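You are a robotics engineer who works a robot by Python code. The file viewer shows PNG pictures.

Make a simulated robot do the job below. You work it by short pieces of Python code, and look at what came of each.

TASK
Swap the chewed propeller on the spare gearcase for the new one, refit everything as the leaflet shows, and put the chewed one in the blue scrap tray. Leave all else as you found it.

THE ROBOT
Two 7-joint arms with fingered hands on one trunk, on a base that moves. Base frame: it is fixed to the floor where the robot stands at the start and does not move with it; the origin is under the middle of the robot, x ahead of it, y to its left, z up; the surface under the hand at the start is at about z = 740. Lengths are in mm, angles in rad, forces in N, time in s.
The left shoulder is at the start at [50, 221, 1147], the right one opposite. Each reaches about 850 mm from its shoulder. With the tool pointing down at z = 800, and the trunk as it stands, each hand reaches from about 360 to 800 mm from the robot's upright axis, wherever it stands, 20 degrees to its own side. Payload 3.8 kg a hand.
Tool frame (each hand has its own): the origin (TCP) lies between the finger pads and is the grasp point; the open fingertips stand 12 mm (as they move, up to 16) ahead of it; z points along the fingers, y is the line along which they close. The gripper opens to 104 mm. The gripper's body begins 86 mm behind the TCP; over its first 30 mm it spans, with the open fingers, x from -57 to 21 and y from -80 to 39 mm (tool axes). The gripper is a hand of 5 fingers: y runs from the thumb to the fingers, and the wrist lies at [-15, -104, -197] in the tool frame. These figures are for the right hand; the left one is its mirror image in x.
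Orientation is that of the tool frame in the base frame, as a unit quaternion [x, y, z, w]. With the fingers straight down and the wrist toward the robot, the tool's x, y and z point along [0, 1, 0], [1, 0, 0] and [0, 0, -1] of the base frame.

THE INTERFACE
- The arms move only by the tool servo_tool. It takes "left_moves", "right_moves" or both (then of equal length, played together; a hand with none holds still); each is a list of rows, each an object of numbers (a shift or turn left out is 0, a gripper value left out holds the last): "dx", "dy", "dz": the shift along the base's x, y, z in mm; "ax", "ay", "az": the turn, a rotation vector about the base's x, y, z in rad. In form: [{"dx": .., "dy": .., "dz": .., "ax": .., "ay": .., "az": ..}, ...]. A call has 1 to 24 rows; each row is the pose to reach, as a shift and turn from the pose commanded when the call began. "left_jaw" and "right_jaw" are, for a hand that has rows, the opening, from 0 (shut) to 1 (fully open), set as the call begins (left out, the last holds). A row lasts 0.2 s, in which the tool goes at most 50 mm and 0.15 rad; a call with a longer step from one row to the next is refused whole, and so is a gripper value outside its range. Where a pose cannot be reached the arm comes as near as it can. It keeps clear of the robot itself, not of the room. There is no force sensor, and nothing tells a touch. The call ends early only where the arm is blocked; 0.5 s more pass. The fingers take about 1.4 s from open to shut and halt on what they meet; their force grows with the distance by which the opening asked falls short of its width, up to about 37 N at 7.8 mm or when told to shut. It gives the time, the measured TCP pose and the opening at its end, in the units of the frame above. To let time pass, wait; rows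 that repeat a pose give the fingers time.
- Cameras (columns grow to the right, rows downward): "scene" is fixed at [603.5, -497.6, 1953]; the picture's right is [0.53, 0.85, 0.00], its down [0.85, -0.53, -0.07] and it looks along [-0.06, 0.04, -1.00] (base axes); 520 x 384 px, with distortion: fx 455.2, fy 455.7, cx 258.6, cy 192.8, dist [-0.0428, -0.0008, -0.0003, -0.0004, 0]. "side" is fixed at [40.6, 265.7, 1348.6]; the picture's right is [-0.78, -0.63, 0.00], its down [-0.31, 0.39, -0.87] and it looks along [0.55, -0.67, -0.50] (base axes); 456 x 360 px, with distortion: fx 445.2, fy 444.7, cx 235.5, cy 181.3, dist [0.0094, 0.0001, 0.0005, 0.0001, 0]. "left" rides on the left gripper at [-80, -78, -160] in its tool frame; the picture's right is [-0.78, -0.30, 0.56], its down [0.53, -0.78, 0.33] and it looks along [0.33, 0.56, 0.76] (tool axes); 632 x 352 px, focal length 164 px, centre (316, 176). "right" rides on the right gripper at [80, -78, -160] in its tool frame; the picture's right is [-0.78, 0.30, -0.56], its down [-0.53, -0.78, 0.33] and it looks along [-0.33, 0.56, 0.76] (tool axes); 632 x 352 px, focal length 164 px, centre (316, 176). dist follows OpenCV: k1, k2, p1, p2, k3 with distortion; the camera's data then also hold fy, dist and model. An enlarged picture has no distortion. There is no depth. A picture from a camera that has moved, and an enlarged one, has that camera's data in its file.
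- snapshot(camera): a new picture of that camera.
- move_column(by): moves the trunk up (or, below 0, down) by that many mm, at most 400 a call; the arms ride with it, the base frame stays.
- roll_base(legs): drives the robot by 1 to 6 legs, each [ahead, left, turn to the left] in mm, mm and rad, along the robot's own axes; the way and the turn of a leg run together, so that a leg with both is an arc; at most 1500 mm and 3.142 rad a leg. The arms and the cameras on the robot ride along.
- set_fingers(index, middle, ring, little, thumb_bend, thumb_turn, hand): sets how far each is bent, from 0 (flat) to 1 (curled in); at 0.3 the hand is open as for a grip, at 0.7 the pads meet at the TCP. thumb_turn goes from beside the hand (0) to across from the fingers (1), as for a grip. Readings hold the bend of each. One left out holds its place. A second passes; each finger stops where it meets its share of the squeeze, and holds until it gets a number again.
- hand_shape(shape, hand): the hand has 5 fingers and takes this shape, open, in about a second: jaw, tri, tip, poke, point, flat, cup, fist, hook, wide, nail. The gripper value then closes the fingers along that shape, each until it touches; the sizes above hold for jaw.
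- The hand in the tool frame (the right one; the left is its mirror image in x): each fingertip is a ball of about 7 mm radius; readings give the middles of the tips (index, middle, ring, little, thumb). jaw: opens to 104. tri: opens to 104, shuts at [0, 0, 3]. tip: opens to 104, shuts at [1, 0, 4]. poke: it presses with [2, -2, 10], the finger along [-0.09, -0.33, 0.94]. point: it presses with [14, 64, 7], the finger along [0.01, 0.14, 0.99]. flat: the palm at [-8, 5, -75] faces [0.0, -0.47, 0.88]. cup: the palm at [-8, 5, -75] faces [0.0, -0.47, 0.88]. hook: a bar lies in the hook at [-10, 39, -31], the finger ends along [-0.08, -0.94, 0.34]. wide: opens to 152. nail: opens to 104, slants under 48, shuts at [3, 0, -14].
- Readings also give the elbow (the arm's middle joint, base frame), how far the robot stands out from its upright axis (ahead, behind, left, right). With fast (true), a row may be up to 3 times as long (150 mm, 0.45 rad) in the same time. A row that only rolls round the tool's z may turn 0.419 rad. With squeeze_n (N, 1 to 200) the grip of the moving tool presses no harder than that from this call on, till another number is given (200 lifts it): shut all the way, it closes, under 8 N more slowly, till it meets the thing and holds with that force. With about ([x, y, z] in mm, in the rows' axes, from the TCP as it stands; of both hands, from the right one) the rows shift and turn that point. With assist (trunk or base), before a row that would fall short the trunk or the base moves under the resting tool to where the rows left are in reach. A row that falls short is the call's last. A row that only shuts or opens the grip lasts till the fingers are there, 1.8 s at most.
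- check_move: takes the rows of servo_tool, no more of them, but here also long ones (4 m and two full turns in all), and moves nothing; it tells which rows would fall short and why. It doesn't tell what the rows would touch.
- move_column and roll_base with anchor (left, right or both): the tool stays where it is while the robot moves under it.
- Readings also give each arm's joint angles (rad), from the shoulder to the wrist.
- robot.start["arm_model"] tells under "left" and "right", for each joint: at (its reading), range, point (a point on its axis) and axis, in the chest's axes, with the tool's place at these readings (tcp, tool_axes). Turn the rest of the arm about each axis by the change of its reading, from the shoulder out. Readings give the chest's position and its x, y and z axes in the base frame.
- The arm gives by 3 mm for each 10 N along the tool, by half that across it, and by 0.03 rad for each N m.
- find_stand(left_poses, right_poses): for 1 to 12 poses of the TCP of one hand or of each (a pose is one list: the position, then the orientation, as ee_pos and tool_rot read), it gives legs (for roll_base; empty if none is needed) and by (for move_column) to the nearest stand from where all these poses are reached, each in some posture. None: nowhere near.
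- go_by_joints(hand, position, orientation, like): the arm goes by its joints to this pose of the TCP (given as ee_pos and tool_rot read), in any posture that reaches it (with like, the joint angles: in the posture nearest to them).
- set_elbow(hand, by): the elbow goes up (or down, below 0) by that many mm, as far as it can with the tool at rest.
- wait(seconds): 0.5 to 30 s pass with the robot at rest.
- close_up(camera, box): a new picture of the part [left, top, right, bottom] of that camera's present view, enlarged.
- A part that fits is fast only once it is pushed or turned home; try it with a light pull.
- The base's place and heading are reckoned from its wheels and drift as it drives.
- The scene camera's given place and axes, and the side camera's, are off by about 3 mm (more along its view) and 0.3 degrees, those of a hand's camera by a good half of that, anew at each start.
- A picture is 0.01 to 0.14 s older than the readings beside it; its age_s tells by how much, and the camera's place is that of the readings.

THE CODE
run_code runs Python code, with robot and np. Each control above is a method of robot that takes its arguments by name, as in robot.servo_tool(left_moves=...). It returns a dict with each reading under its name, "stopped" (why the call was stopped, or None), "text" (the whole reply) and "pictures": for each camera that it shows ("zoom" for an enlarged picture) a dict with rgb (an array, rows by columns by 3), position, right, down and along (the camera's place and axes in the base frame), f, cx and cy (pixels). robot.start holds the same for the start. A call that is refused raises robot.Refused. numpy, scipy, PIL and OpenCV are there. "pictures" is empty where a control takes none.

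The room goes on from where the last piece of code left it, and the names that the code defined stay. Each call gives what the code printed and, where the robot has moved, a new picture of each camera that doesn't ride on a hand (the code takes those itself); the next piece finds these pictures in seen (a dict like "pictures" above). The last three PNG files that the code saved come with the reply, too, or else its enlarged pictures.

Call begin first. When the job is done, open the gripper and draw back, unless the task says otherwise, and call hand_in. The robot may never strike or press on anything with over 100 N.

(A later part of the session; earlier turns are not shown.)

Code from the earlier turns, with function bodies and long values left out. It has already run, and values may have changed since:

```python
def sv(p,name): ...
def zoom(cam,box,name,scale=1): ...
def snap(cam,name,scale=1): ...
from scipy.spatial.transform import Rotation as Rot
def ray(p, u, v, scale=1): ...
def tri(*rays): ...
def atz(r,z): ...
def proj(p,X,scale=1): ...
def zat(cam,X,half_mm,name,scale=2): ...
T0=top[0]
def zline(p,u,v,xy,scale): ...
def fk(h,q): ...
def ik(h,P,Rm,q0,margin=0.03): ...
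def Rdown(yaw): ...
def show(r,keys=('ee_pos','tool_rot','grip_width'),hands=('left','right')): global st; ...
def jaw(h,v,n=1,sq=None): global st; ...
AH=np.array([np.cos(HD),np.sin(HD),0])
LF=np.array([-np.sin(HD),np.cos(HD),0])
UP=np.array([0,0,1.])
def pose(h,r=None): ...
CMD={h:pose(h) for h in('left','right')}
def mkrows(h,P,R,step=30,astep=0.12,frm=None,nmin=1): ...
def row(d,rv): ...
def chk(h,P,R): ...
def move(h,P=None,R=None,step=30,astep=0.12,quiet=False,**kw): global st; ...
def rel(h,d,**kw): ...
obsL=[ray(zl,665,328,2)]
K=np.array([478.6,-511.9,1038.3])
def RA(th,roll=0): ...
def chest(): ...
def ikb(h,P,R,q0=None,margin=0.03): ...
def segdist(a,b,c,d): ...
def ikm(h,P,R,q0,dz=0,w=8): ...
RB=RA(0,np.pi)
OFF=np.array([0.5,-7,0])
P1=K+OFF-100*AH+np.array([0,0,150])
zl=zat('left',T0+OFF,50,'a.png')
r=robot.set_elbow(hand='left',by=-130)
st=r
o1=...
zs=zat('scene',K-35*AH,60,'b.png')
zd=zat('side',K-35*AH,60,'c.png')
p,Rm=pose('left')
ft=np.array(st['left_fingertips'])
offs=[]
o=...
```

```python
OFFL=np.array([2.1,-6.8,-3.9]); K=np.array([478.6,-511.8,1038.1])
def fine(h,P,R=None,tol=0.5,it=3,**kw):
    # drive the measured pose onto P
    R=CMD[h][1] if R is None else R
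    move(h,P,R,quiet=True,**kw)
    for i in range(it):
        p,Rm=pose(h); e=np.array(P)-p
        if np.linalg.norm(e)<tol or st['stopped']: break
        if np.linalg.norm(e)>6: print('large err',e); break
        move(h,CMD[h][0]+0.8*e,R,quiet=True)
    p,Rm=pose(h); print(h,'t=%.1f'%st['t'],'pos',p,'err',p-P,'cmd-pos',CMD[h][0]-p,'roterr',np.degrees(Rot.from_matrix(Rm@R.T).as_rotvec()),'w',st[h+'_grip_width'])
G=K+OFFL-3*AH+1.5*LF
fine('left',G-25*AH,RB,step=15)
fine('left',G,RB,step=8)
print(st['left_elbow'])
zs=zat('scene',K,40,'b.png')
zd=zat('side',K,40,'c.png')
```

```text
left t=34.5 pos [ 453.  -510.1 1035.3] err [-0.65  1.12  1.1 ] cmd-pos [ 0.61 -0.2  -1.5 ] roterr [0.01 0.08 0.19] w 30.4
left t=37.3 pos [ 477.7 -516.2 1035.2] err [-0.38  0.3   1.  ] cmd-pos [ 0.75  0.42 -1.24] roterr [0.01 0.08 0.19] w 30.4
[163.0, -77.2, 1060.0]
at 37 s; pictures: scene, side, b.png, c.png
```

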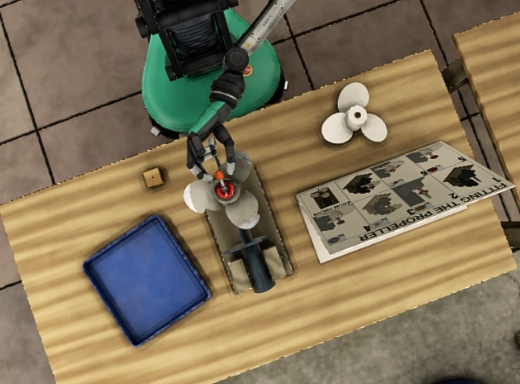

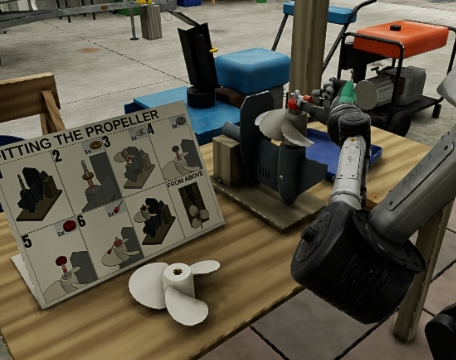

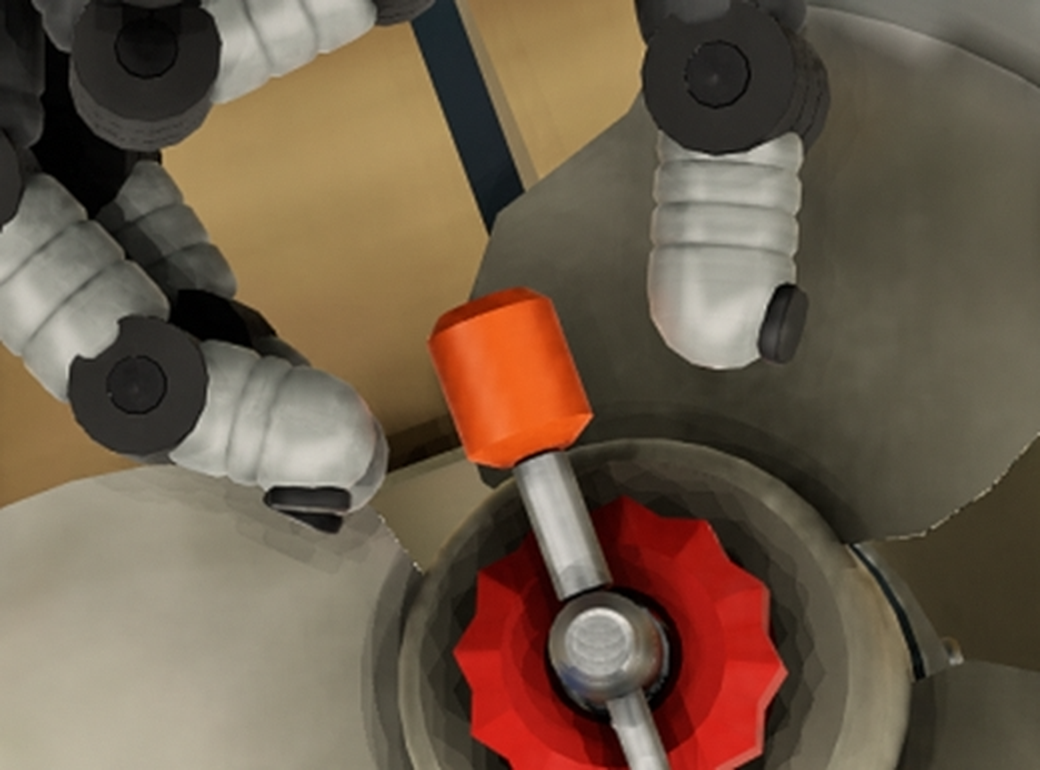

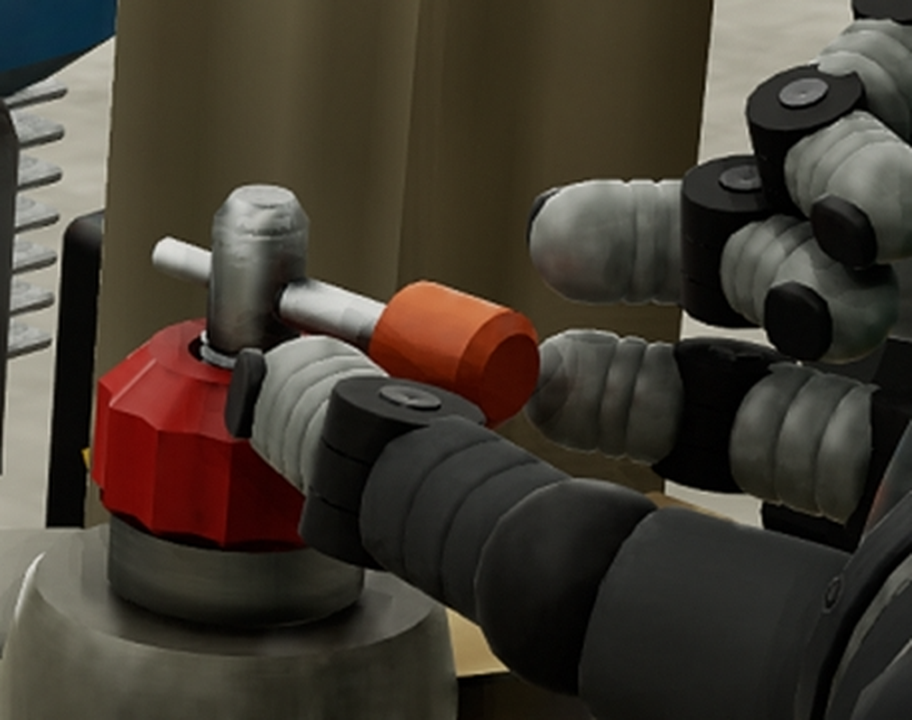

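```python
def rf(v): return np.array([v@AH,v@LF,v[2]])
for i,a,b in [(0,(322,452),(587,395)),(1,(310,428),(590,241)),(4,(722,298),(315,400))]:
    X,e=tri(ray(zs,*a,2),ray(zd,*b,2)); print(i,rf(X-K),e)
print(st['left_fingertips'])
zl=zat('left',K+OFFL,35,'a.png')
```

```text
0 [ -1.18 -22.22  -9.37] [0.29, 0.29]
1 [ -1.22 -20.98   9.09] [0.76, 0.76]
4 [-1.14 23.23  0.24] [0.08, 0.08]
[[-9.1, 22.5, 4.3], [8.7, 21.6, 3.0], [25.0, -6.9, -56.3], [36.2, -7.6, -61.4], [-0.1, -22.8, 3.3]]
at 37 s; pictures: a.png
```

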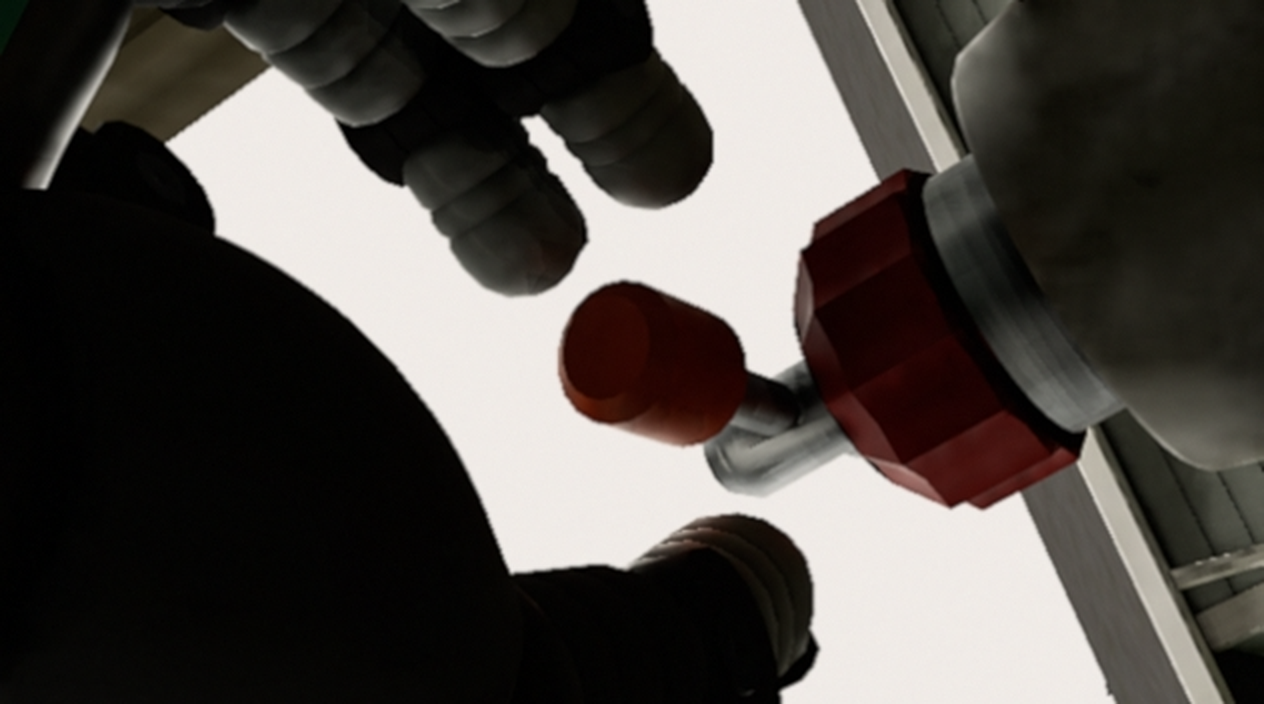

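```python
rel('left',2*AH+0.5*LF)
r=jaw('left',0.0,sq=12); print(r['left_grip_width'],r['left_fingertips'],r['left_ee_pos'])
r=robot.wait(seconds=1); st=r; print(r['left_grip_width'],r['left_fingertips'],r['left_ee_pos'])
zs=zat('scene',K+10*AH,40,'b.png')
zd=zat('side',K+10*AH,40,'c.png')
zl=zat('left',K+OFFL,35,'a.png')
```

```text
left t=38.0 pos [ 481.6 -517.5 1034.3] err [ 1.09 -1.79  0.34] roterr [0.01 0.08 0.19] w 30.4
6.2 [[-8.4, 10.1, 3.7], [7.7, 8.8, 4.0], [23.9, -7.8, -62.9], [35.8, -7.8, -68.0], [-0.4, -10.5, 2.8]] [481.8, -517.5, 1034.1]
6.2 [[-8.4, 10.1, 3.7], [7.7, 8.8, 4.0], [24.8, -5.6, -64.7], [36.9, -4.9, -69.9], [1.1, -10.6, 1.1]] [481.8, -517.5, 1033.9]
at 41 s; pictures: scene, side, b.png, c.png, a.png
```

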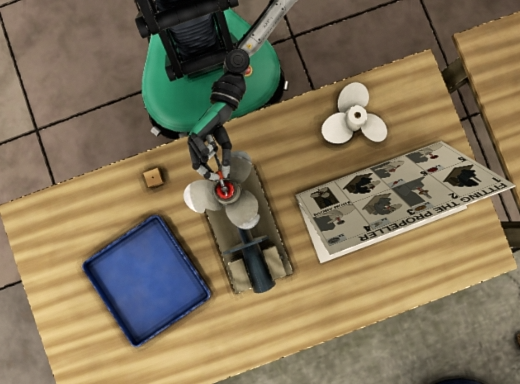

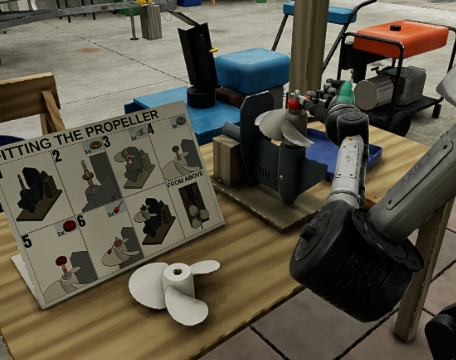

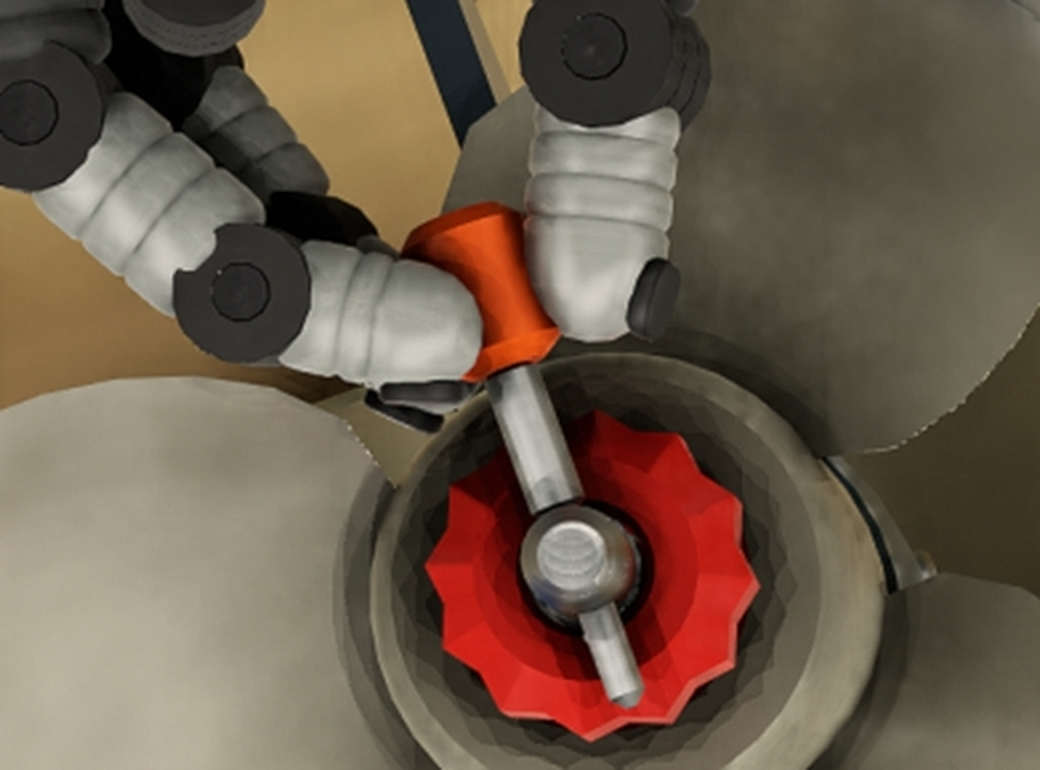

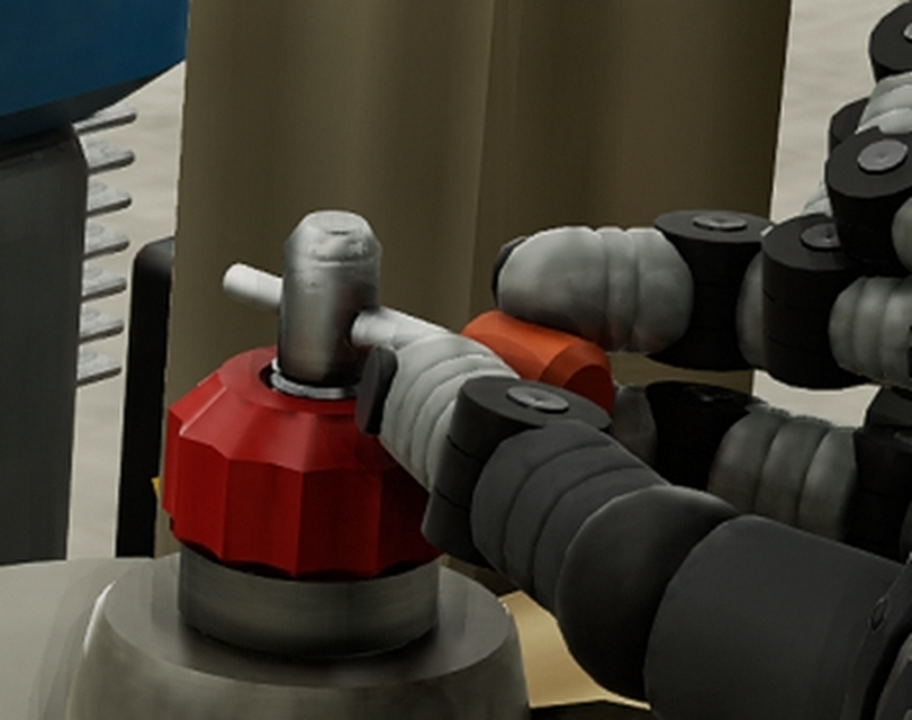

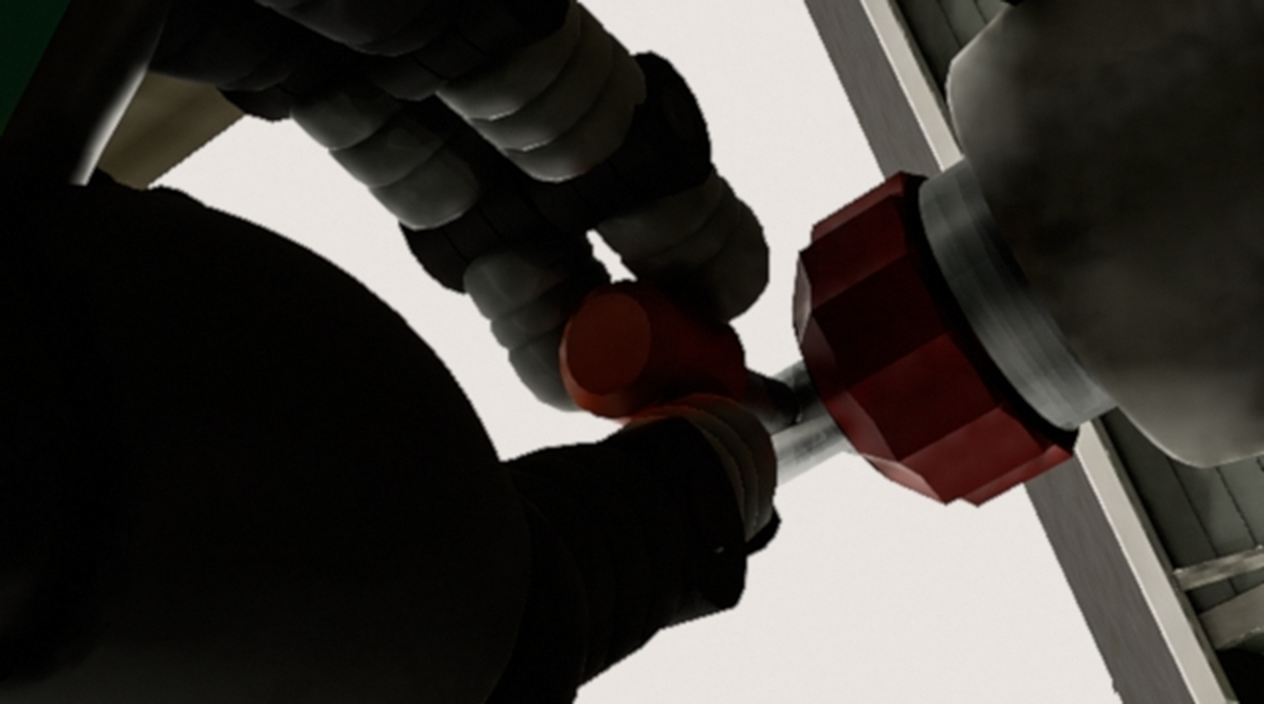

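```python
PIN_IN=pose('left'); PIN_IN_CMD=CMD['left']; PIN_Q=st['left_joint angles']; print(PIN_IN,PIN_IN_CMD[0],PIN_Q,st['chest position'])
zl0=zl; zs0=zs; zd0=zd
rel('left',-8*AH,step=1.5)
print(st['left_fingertips'])
zs=zat('scene',K+10*AH,40,'b.png')
zd=zat('side',K+10*AH,40,'c.png')
```

```text
(array([ 481.8, -517.5, 1033.9]), array([[-0.  , -0.21,  0.98],
       [-0.  , -0.98, -0.21],
       [ 1.  , -0.  , -0.  ]])) [ 480.51 -515.71 1033.96] [0.363, 0.422, -0.969, 1.77, -0.901, -0.321, -0.155] [-46.7, -355.4, 1314.6]
left t=42.7 pos [ 475.  -515.3 1034.2] err [ 2.31 -1.28  0.24] roterr [-0.01 -0.08  0.19] w 6.1
[[-8.4, 10.1, 3.7], [7.7, 8.8, 4.0], [25.5, -4.0, -65.8], [37.1, -5.7, -71.6], [1.1, -10.6, 1.1]]
at 43 s; pictures: scene, side, b.png, c.png
```

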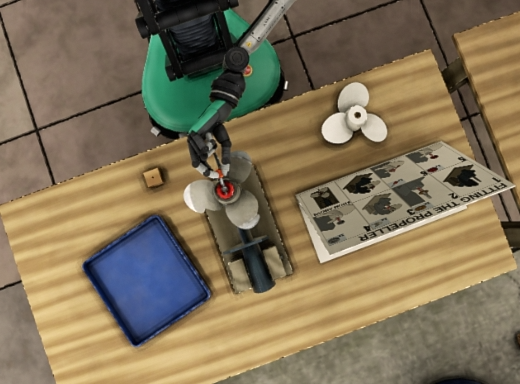

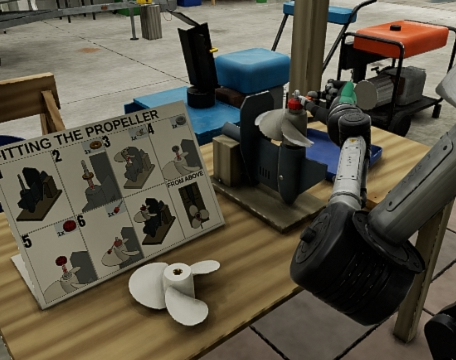

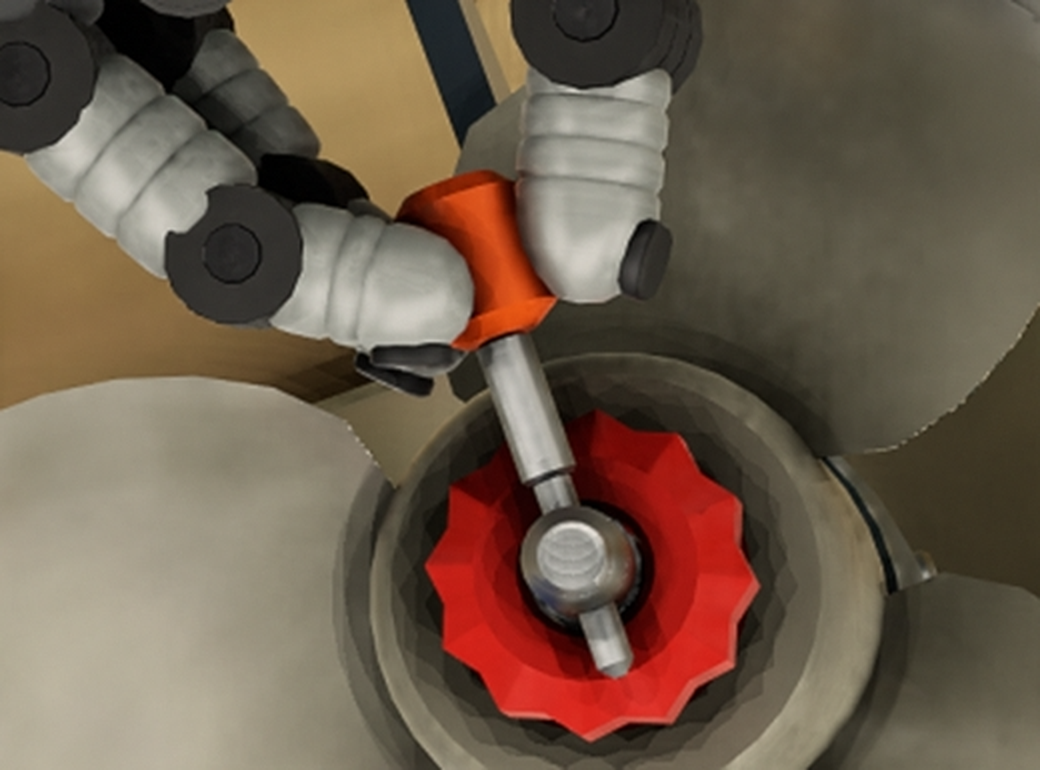

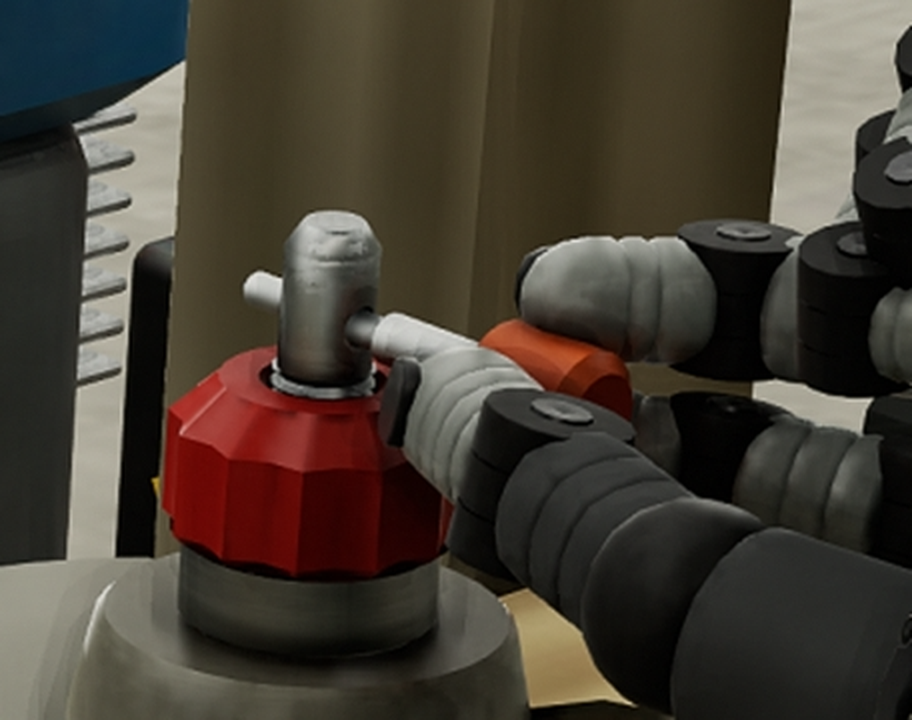

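```python
rel('left',-9*AH,step=1.5,squeeze_n=18,left_jaw=0.0)
print(st['left_fingertips'])
zs=zat('scene',K+10*AH,40,'b.png')
zd=zat('side',K+10*AH,40,'c.png')
```

```text
left t=44.3 pos [ 461.8 -512.7 1034. ] err [-2.09 -0.58  0.04] roterr [0.01 0.08 0.19] w 2.9
[[-11.0, 12.3, 3.5], [9.2, 3.1, 0.8], [25.5, -4.0, -65.8], [37.1, -5.7, -71.6], [-0.9, -6.1, 1.9]]
at 44 s; pictures: scene, side, b.png, c.png
```

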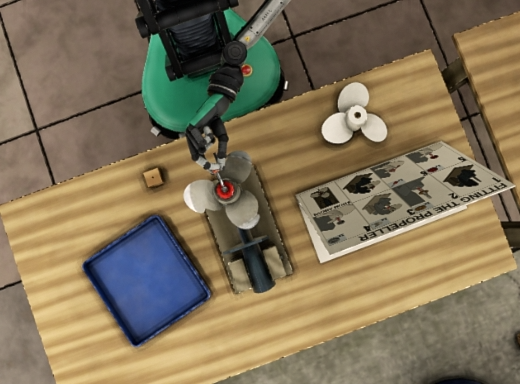

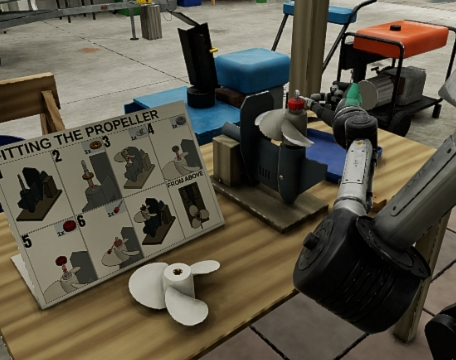

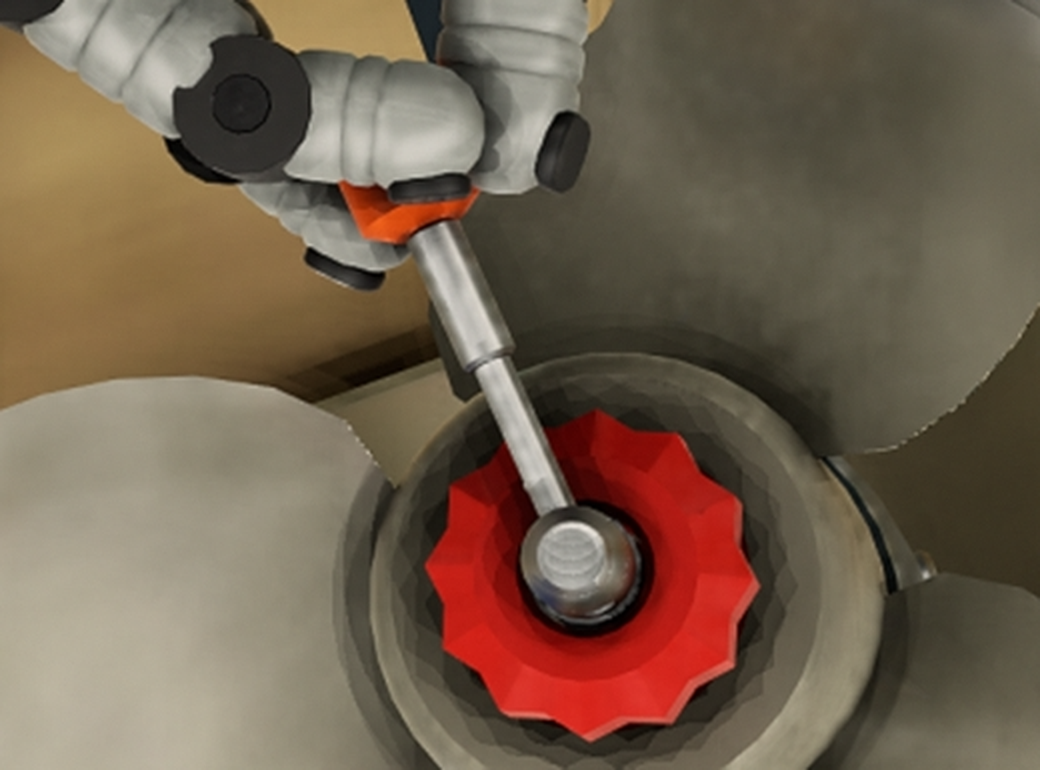

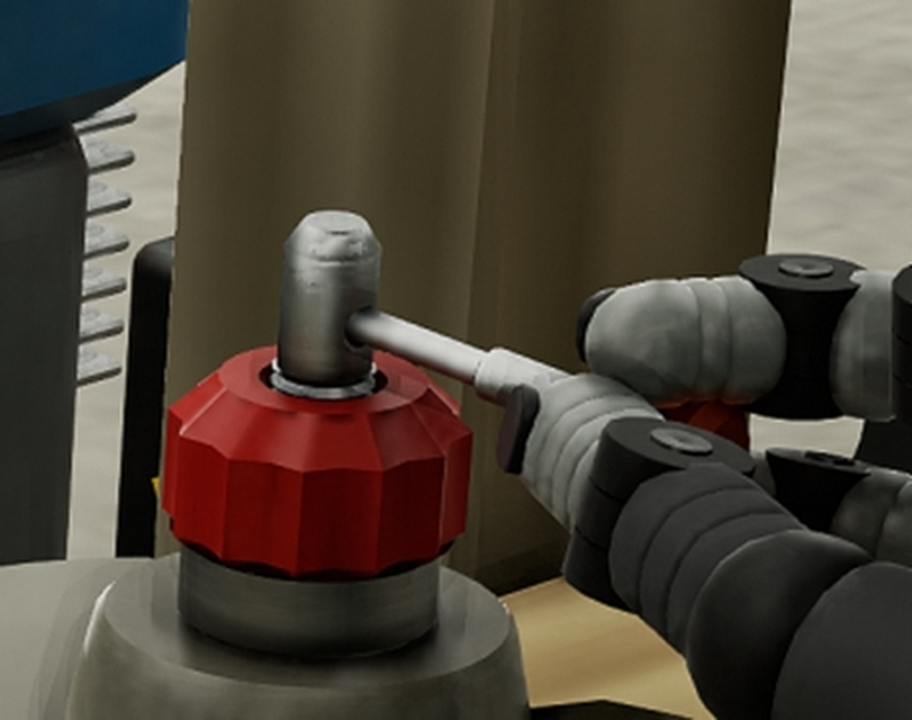

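```python
a,e=tri(ray(zs,490,358,2),ray(zd,483,374,2)); print('shoulder',rf(a-np.array([508.2,-518.2,1038])),e)
rel('left',2*AH+2.5*LF,step=1.0)
rel('left',7*AH+0.5*LF,step=1.5)
print(st['left_fingertips'])
zs=zat('scene',K+10*AH,40,'b.png')
zd=zat('side',K+10*AH,40,'c.png')
zl=zat('left',K+OFFL-8*AH,35,'a.png')
```

```text
shoulder [-23.66  -1.44  -0.99] [0.99, 0.99]
left t=45.7 pos [ 464.9 -510.7 1033.2] err [-1.48 -0.6  -0.76] roterr [ 0.08 -0.01  0.1 ] w 2.1
left t=47.2 pos [ 471.7 -508.3 1033.2] err [-1.62  2.79 -0.76] roterr [ 0.15 -0.1   0.19] w 0.2
[[-8.7, 0.2, 2.2], [10.1, 6.2, 3.6], [25.5, -4.0, -65.8], [37.1, -5.7, -71.6], [1.0, 0.9, 0.3]]
at 47 s; pictures: scene, side, b.png, c.png, a.png
```

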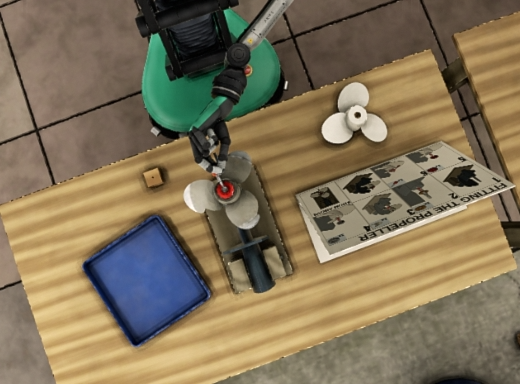

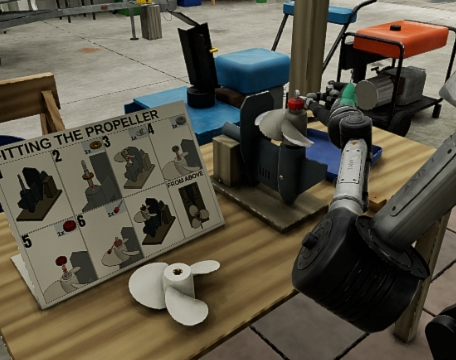

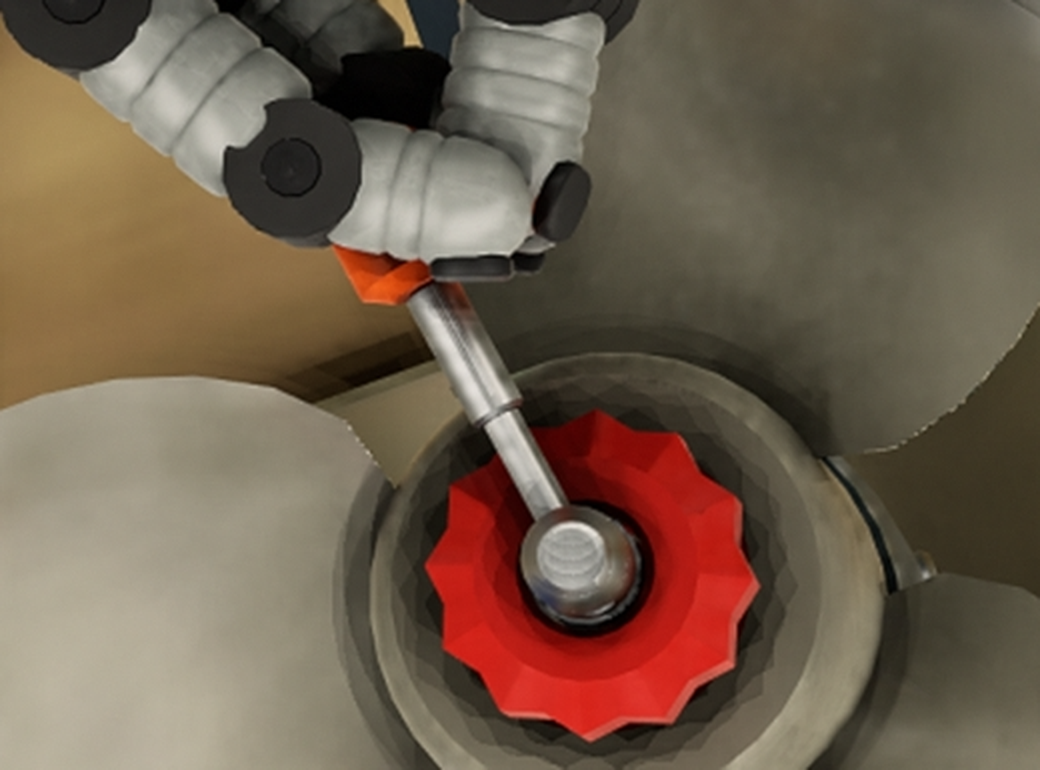

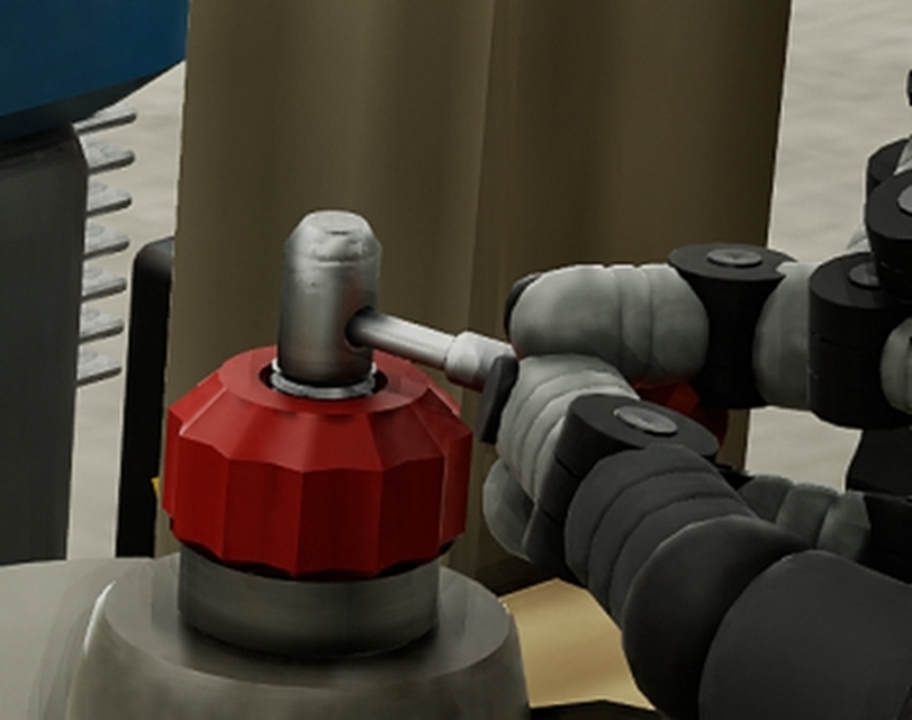

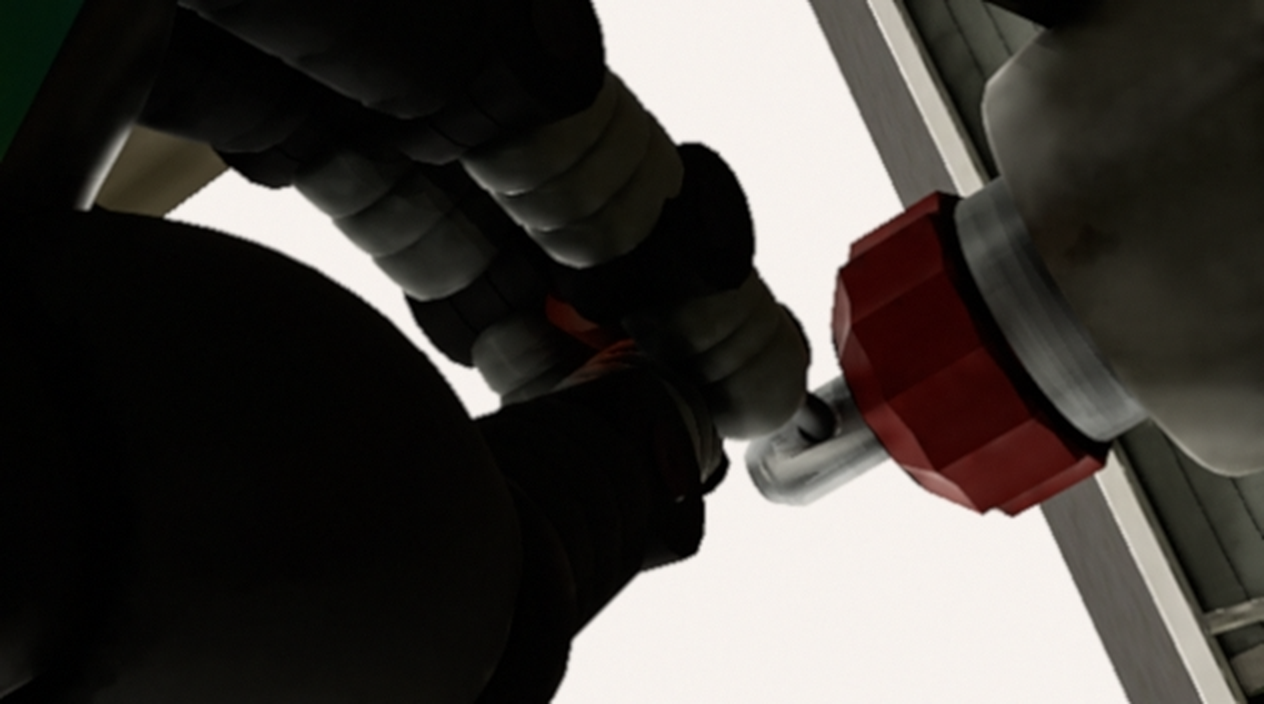

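```python
print(st['left_bend'])
r=robot.set_fingers(thumb_bend=0.58,hand='left'); st=r; print(r['left_bend'],r['left_fingertips'],r['left_ee_pos'])
zs=zat('scene',K+10*AH,40,'b.png')
zd=zat('side',K+10*AH,40,'c.png')
```

```text
[0.72, 0.7, 1.0, 1.0, 0.74, 1.0]
[0.73, 0.71, 1.0, 1.0, 0.58, 1.0] [[-7.4, -2.1, -0.2], [10.7, 4.0, 2.8], [25.5, -4.0, -65.8], [37.1, -5.7, -71.6], [3.9, -24.3, 2.4]] [470.9, -509.3, 1033.7]
at 49 s; pictures: scene, side, b.png, c.png
```

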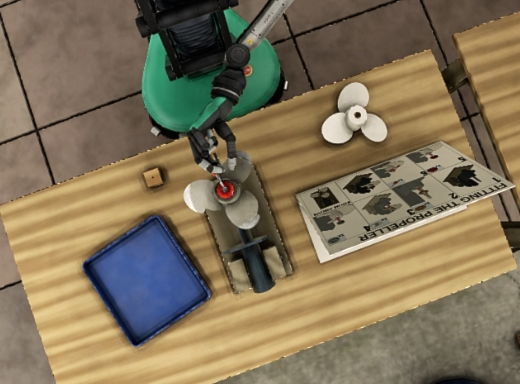

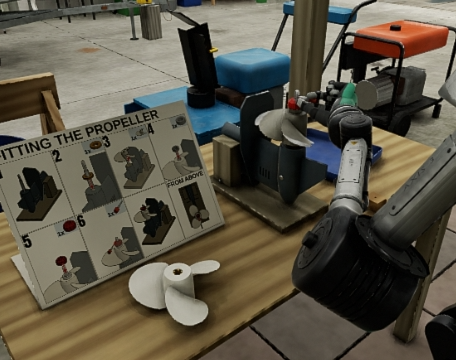

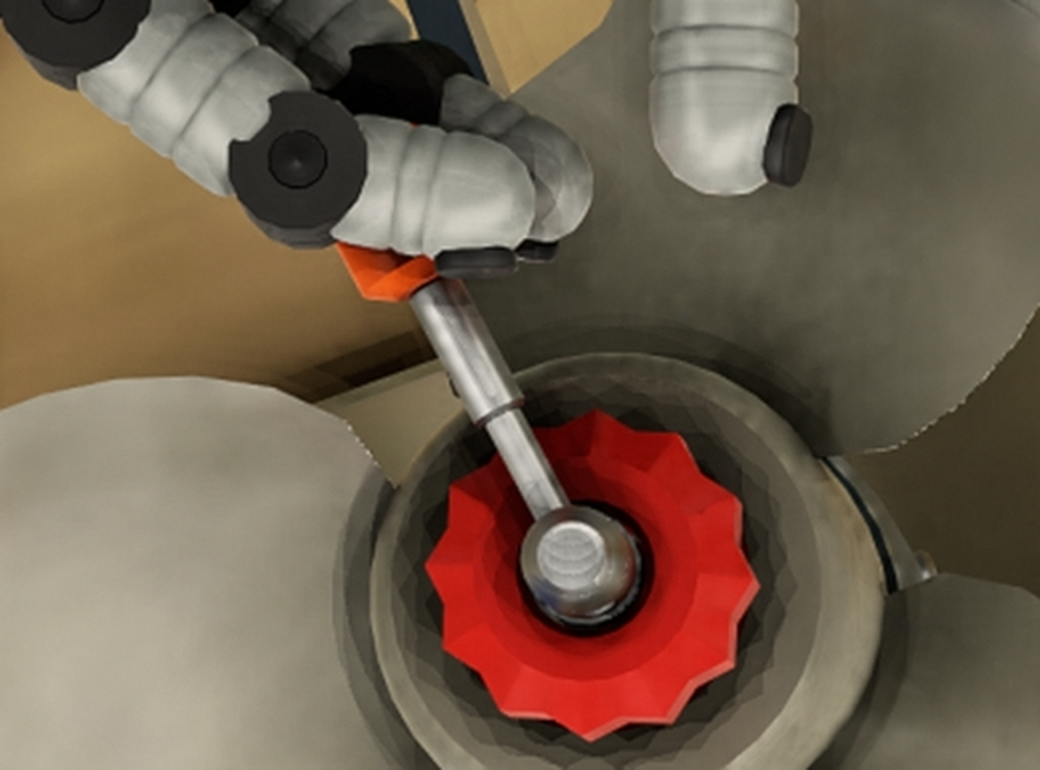

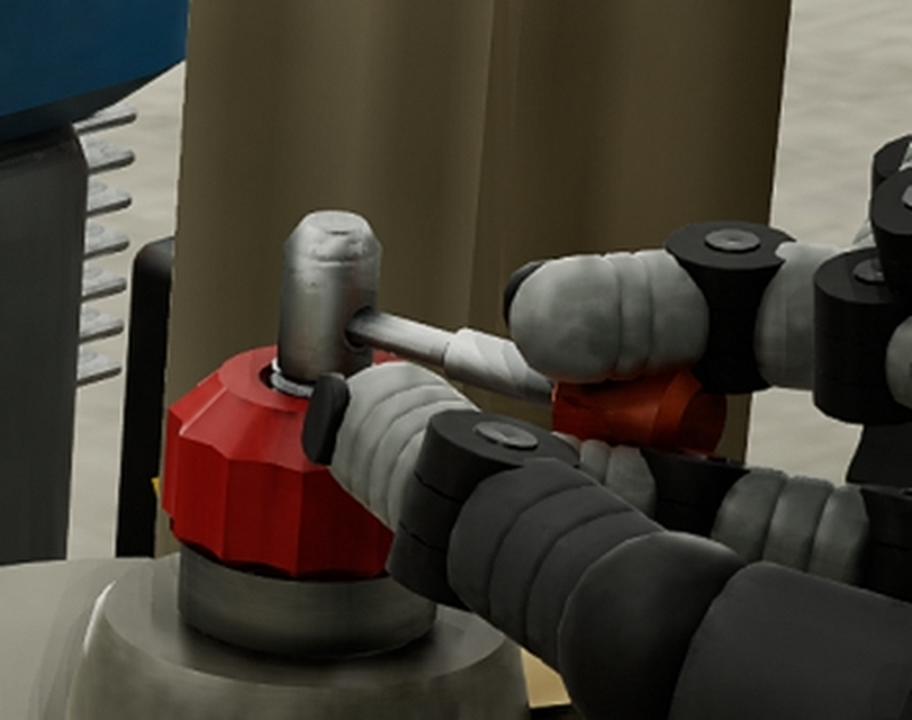

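```python
rel('left',5*LF+1.0*UP,step=1.5)
rel('left',6*AH+1*LF,step=1.5)
print(st['left_fingertips'])
zs=zat('scene',K+10*AH,40,'b.png')
zd=zat('side',K+10*AH,40,'c.png')
```

```text
left t=49.7 pos [ 472.3 -507.5 1034. ] err [-2.08 -1.3  -0.96] roterr [0.1  0.15 0.1 ] w 12.2
left t=51.1 pos [ 477.2 -505.6 1035.3] err [-3.26  0.89  0.34] roterr [0.02 0.16 0.02] w 12.7
[[-9.5, -0.6, 1.9], [9.5, 5.1, 3.1], [25.5, -4.0, -65.8], [37.1, -5.7, -71.6], [3.9, -24.3, 2.4]]
at 51 s; pictures: scene, side, b.png, c.png
```

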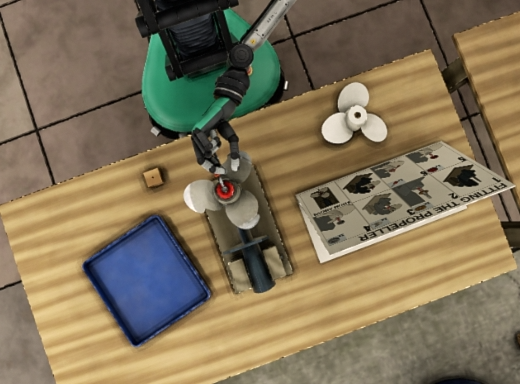

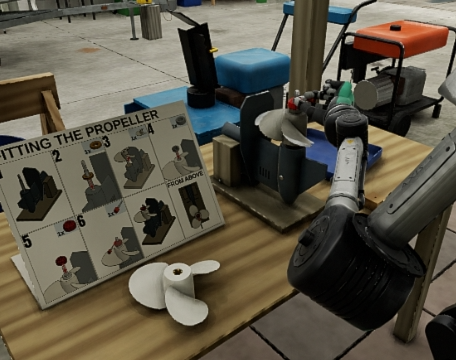

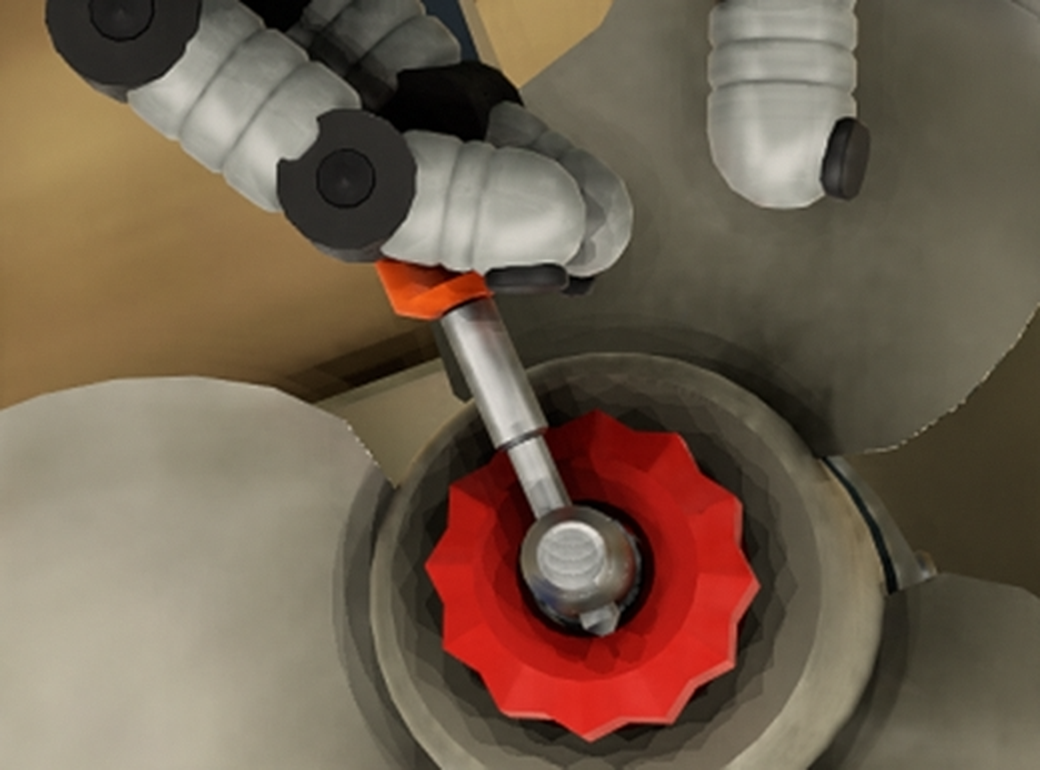

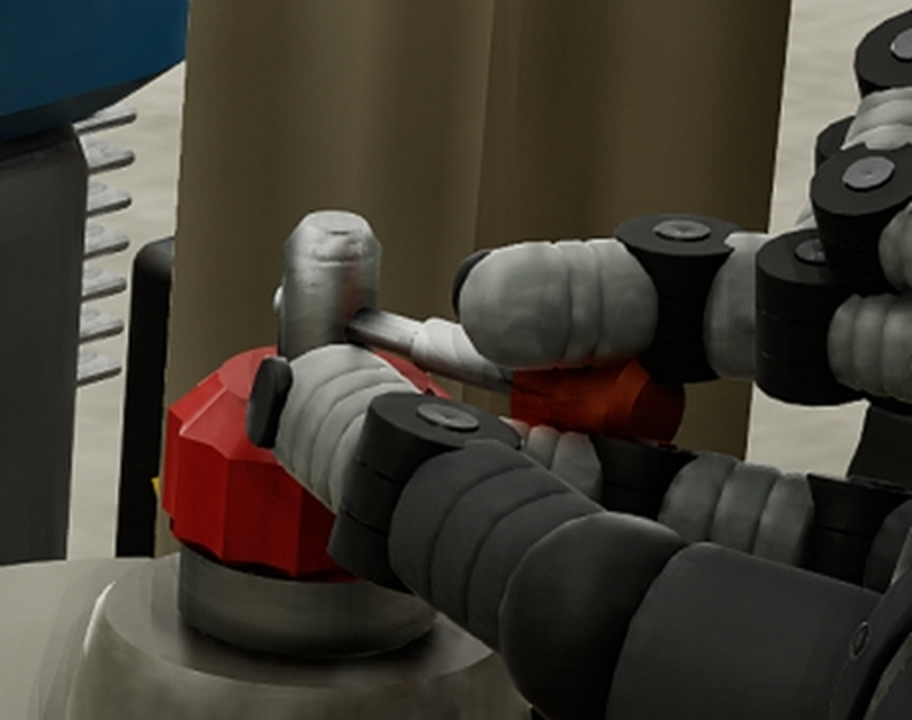

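```python
r=robot.set_fingers(index=0.58,middle=0.58,hand='left'); st=r; print(r['left_bend'],r['left_fingertips'],r['left_ee_pos'])
zs=zat('scene',K+10*AH,40,'b.png')
zd=zat('side',K+10*AH,40,'c.png')
```

```text
[0.73, 0.67, 1.0, 1.0, 0.58, 1.0] [[-8.5, 1.4, -1.1], [9.8, 13.3, 1.0], [25.5, -4.0, -65.8], [37.1, -5.7, -71.6], [3.6, -25.1, 3.0]] [477.8, -503.4, 1034.8]
at 53 s; pictures: scene, side, b.png, c.png
```

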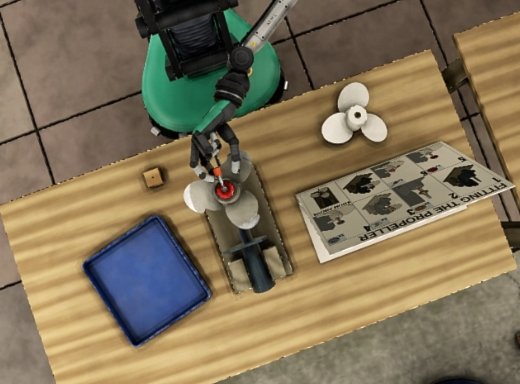

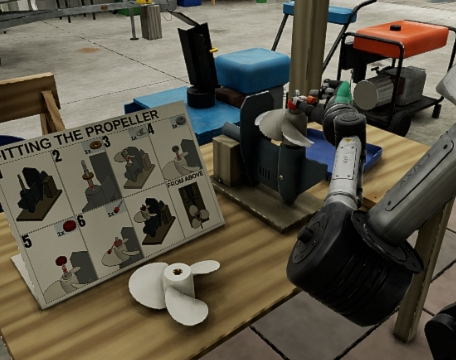

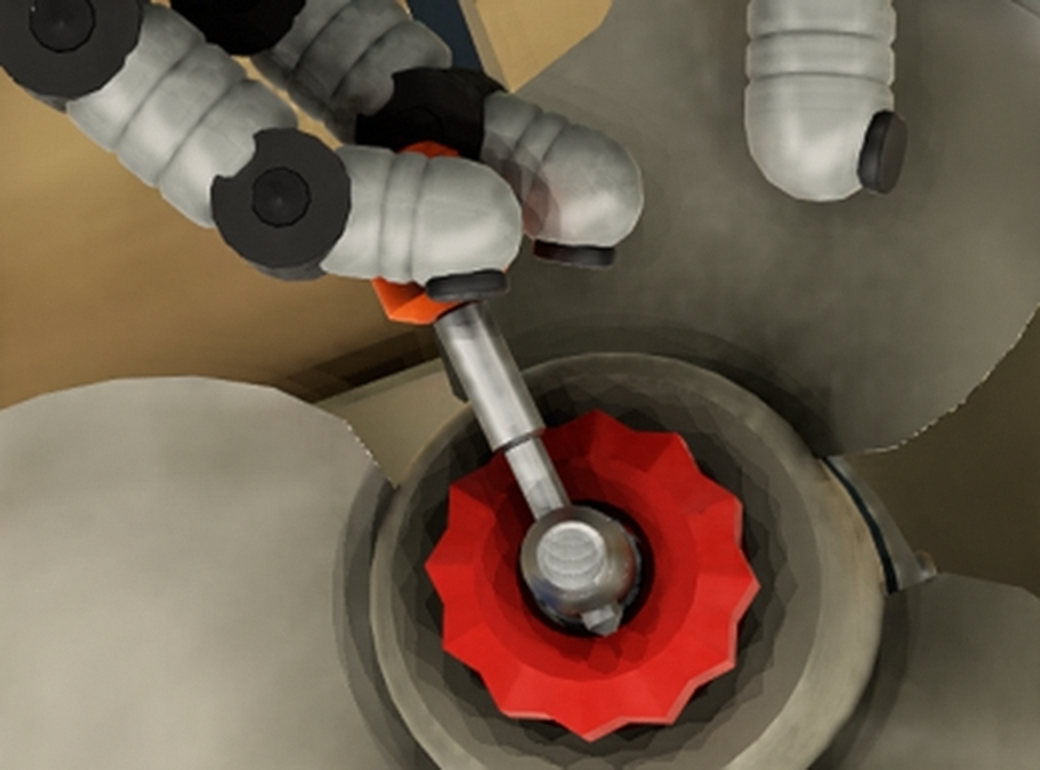

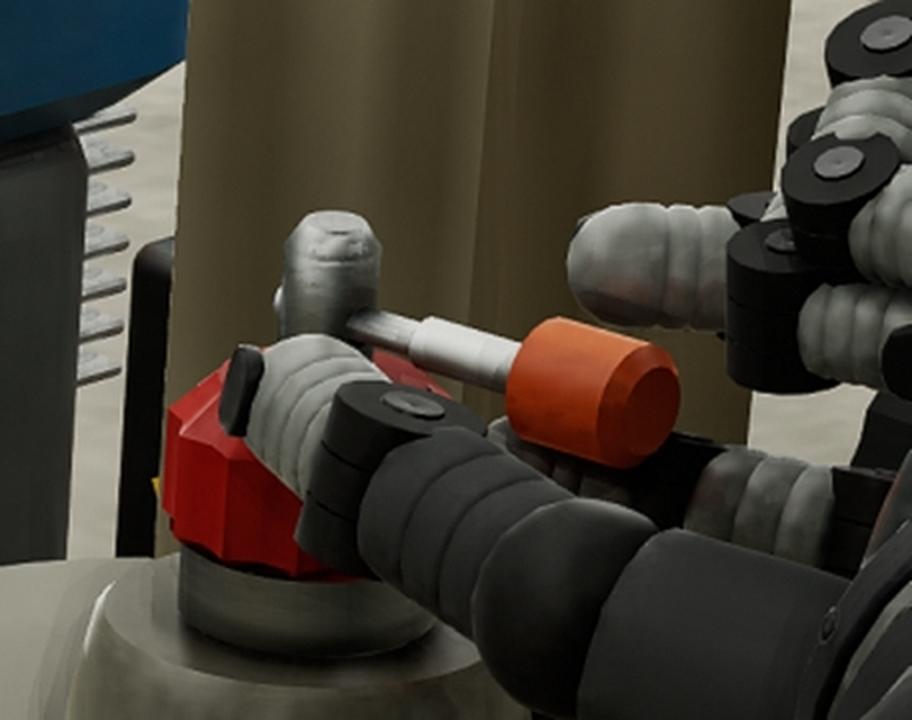

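```python
rel('left',-5*LF-2.5*UP,step=2)
print(st['left_bend'],st['left_fingertips'])
rel('left',-6*LF,step=2)
print(st['left_bend'],st['left_fingertips'])
zs=zat('scene',K+10*AH,40,'b.png')
zd=zat('side',K+10*AH,40,'c.png')
```

```text
left t=53.9 pos [ 477.4 -510.8 1033.2] err [-2.    0.58  0.74] roterr [0.09 0.07 0.27] w 34.0
[0.57, 0.57, 1.0, 1.0, 0.57, 1.0] [[-6.5, 24.0, 4.7], [10.2, 23.8, 4.1], [25.5, -4.0, -65.8], [37.1, -5.7, -71.6], [3.6, -25.1, 3.0]]
left t=55.1 pos [ 479.2 -517.8 1033.1] err [ 1.07 -0.55  0.64] roterr [ 0.08 -0.01  0.26] w 34.4
[0.57, 0.57, 1.0, 1.0, 0.57, 1.0] [[-6.3, 24.2, 3.7], [10.2, 23.8, 4.1], [25.5, -4.0, -65.8], [37.1, -5.7, -71.6], [3.6, -25.1, 3.0]]
at 55 s; pictures: scene, side, b.png, c.png
```

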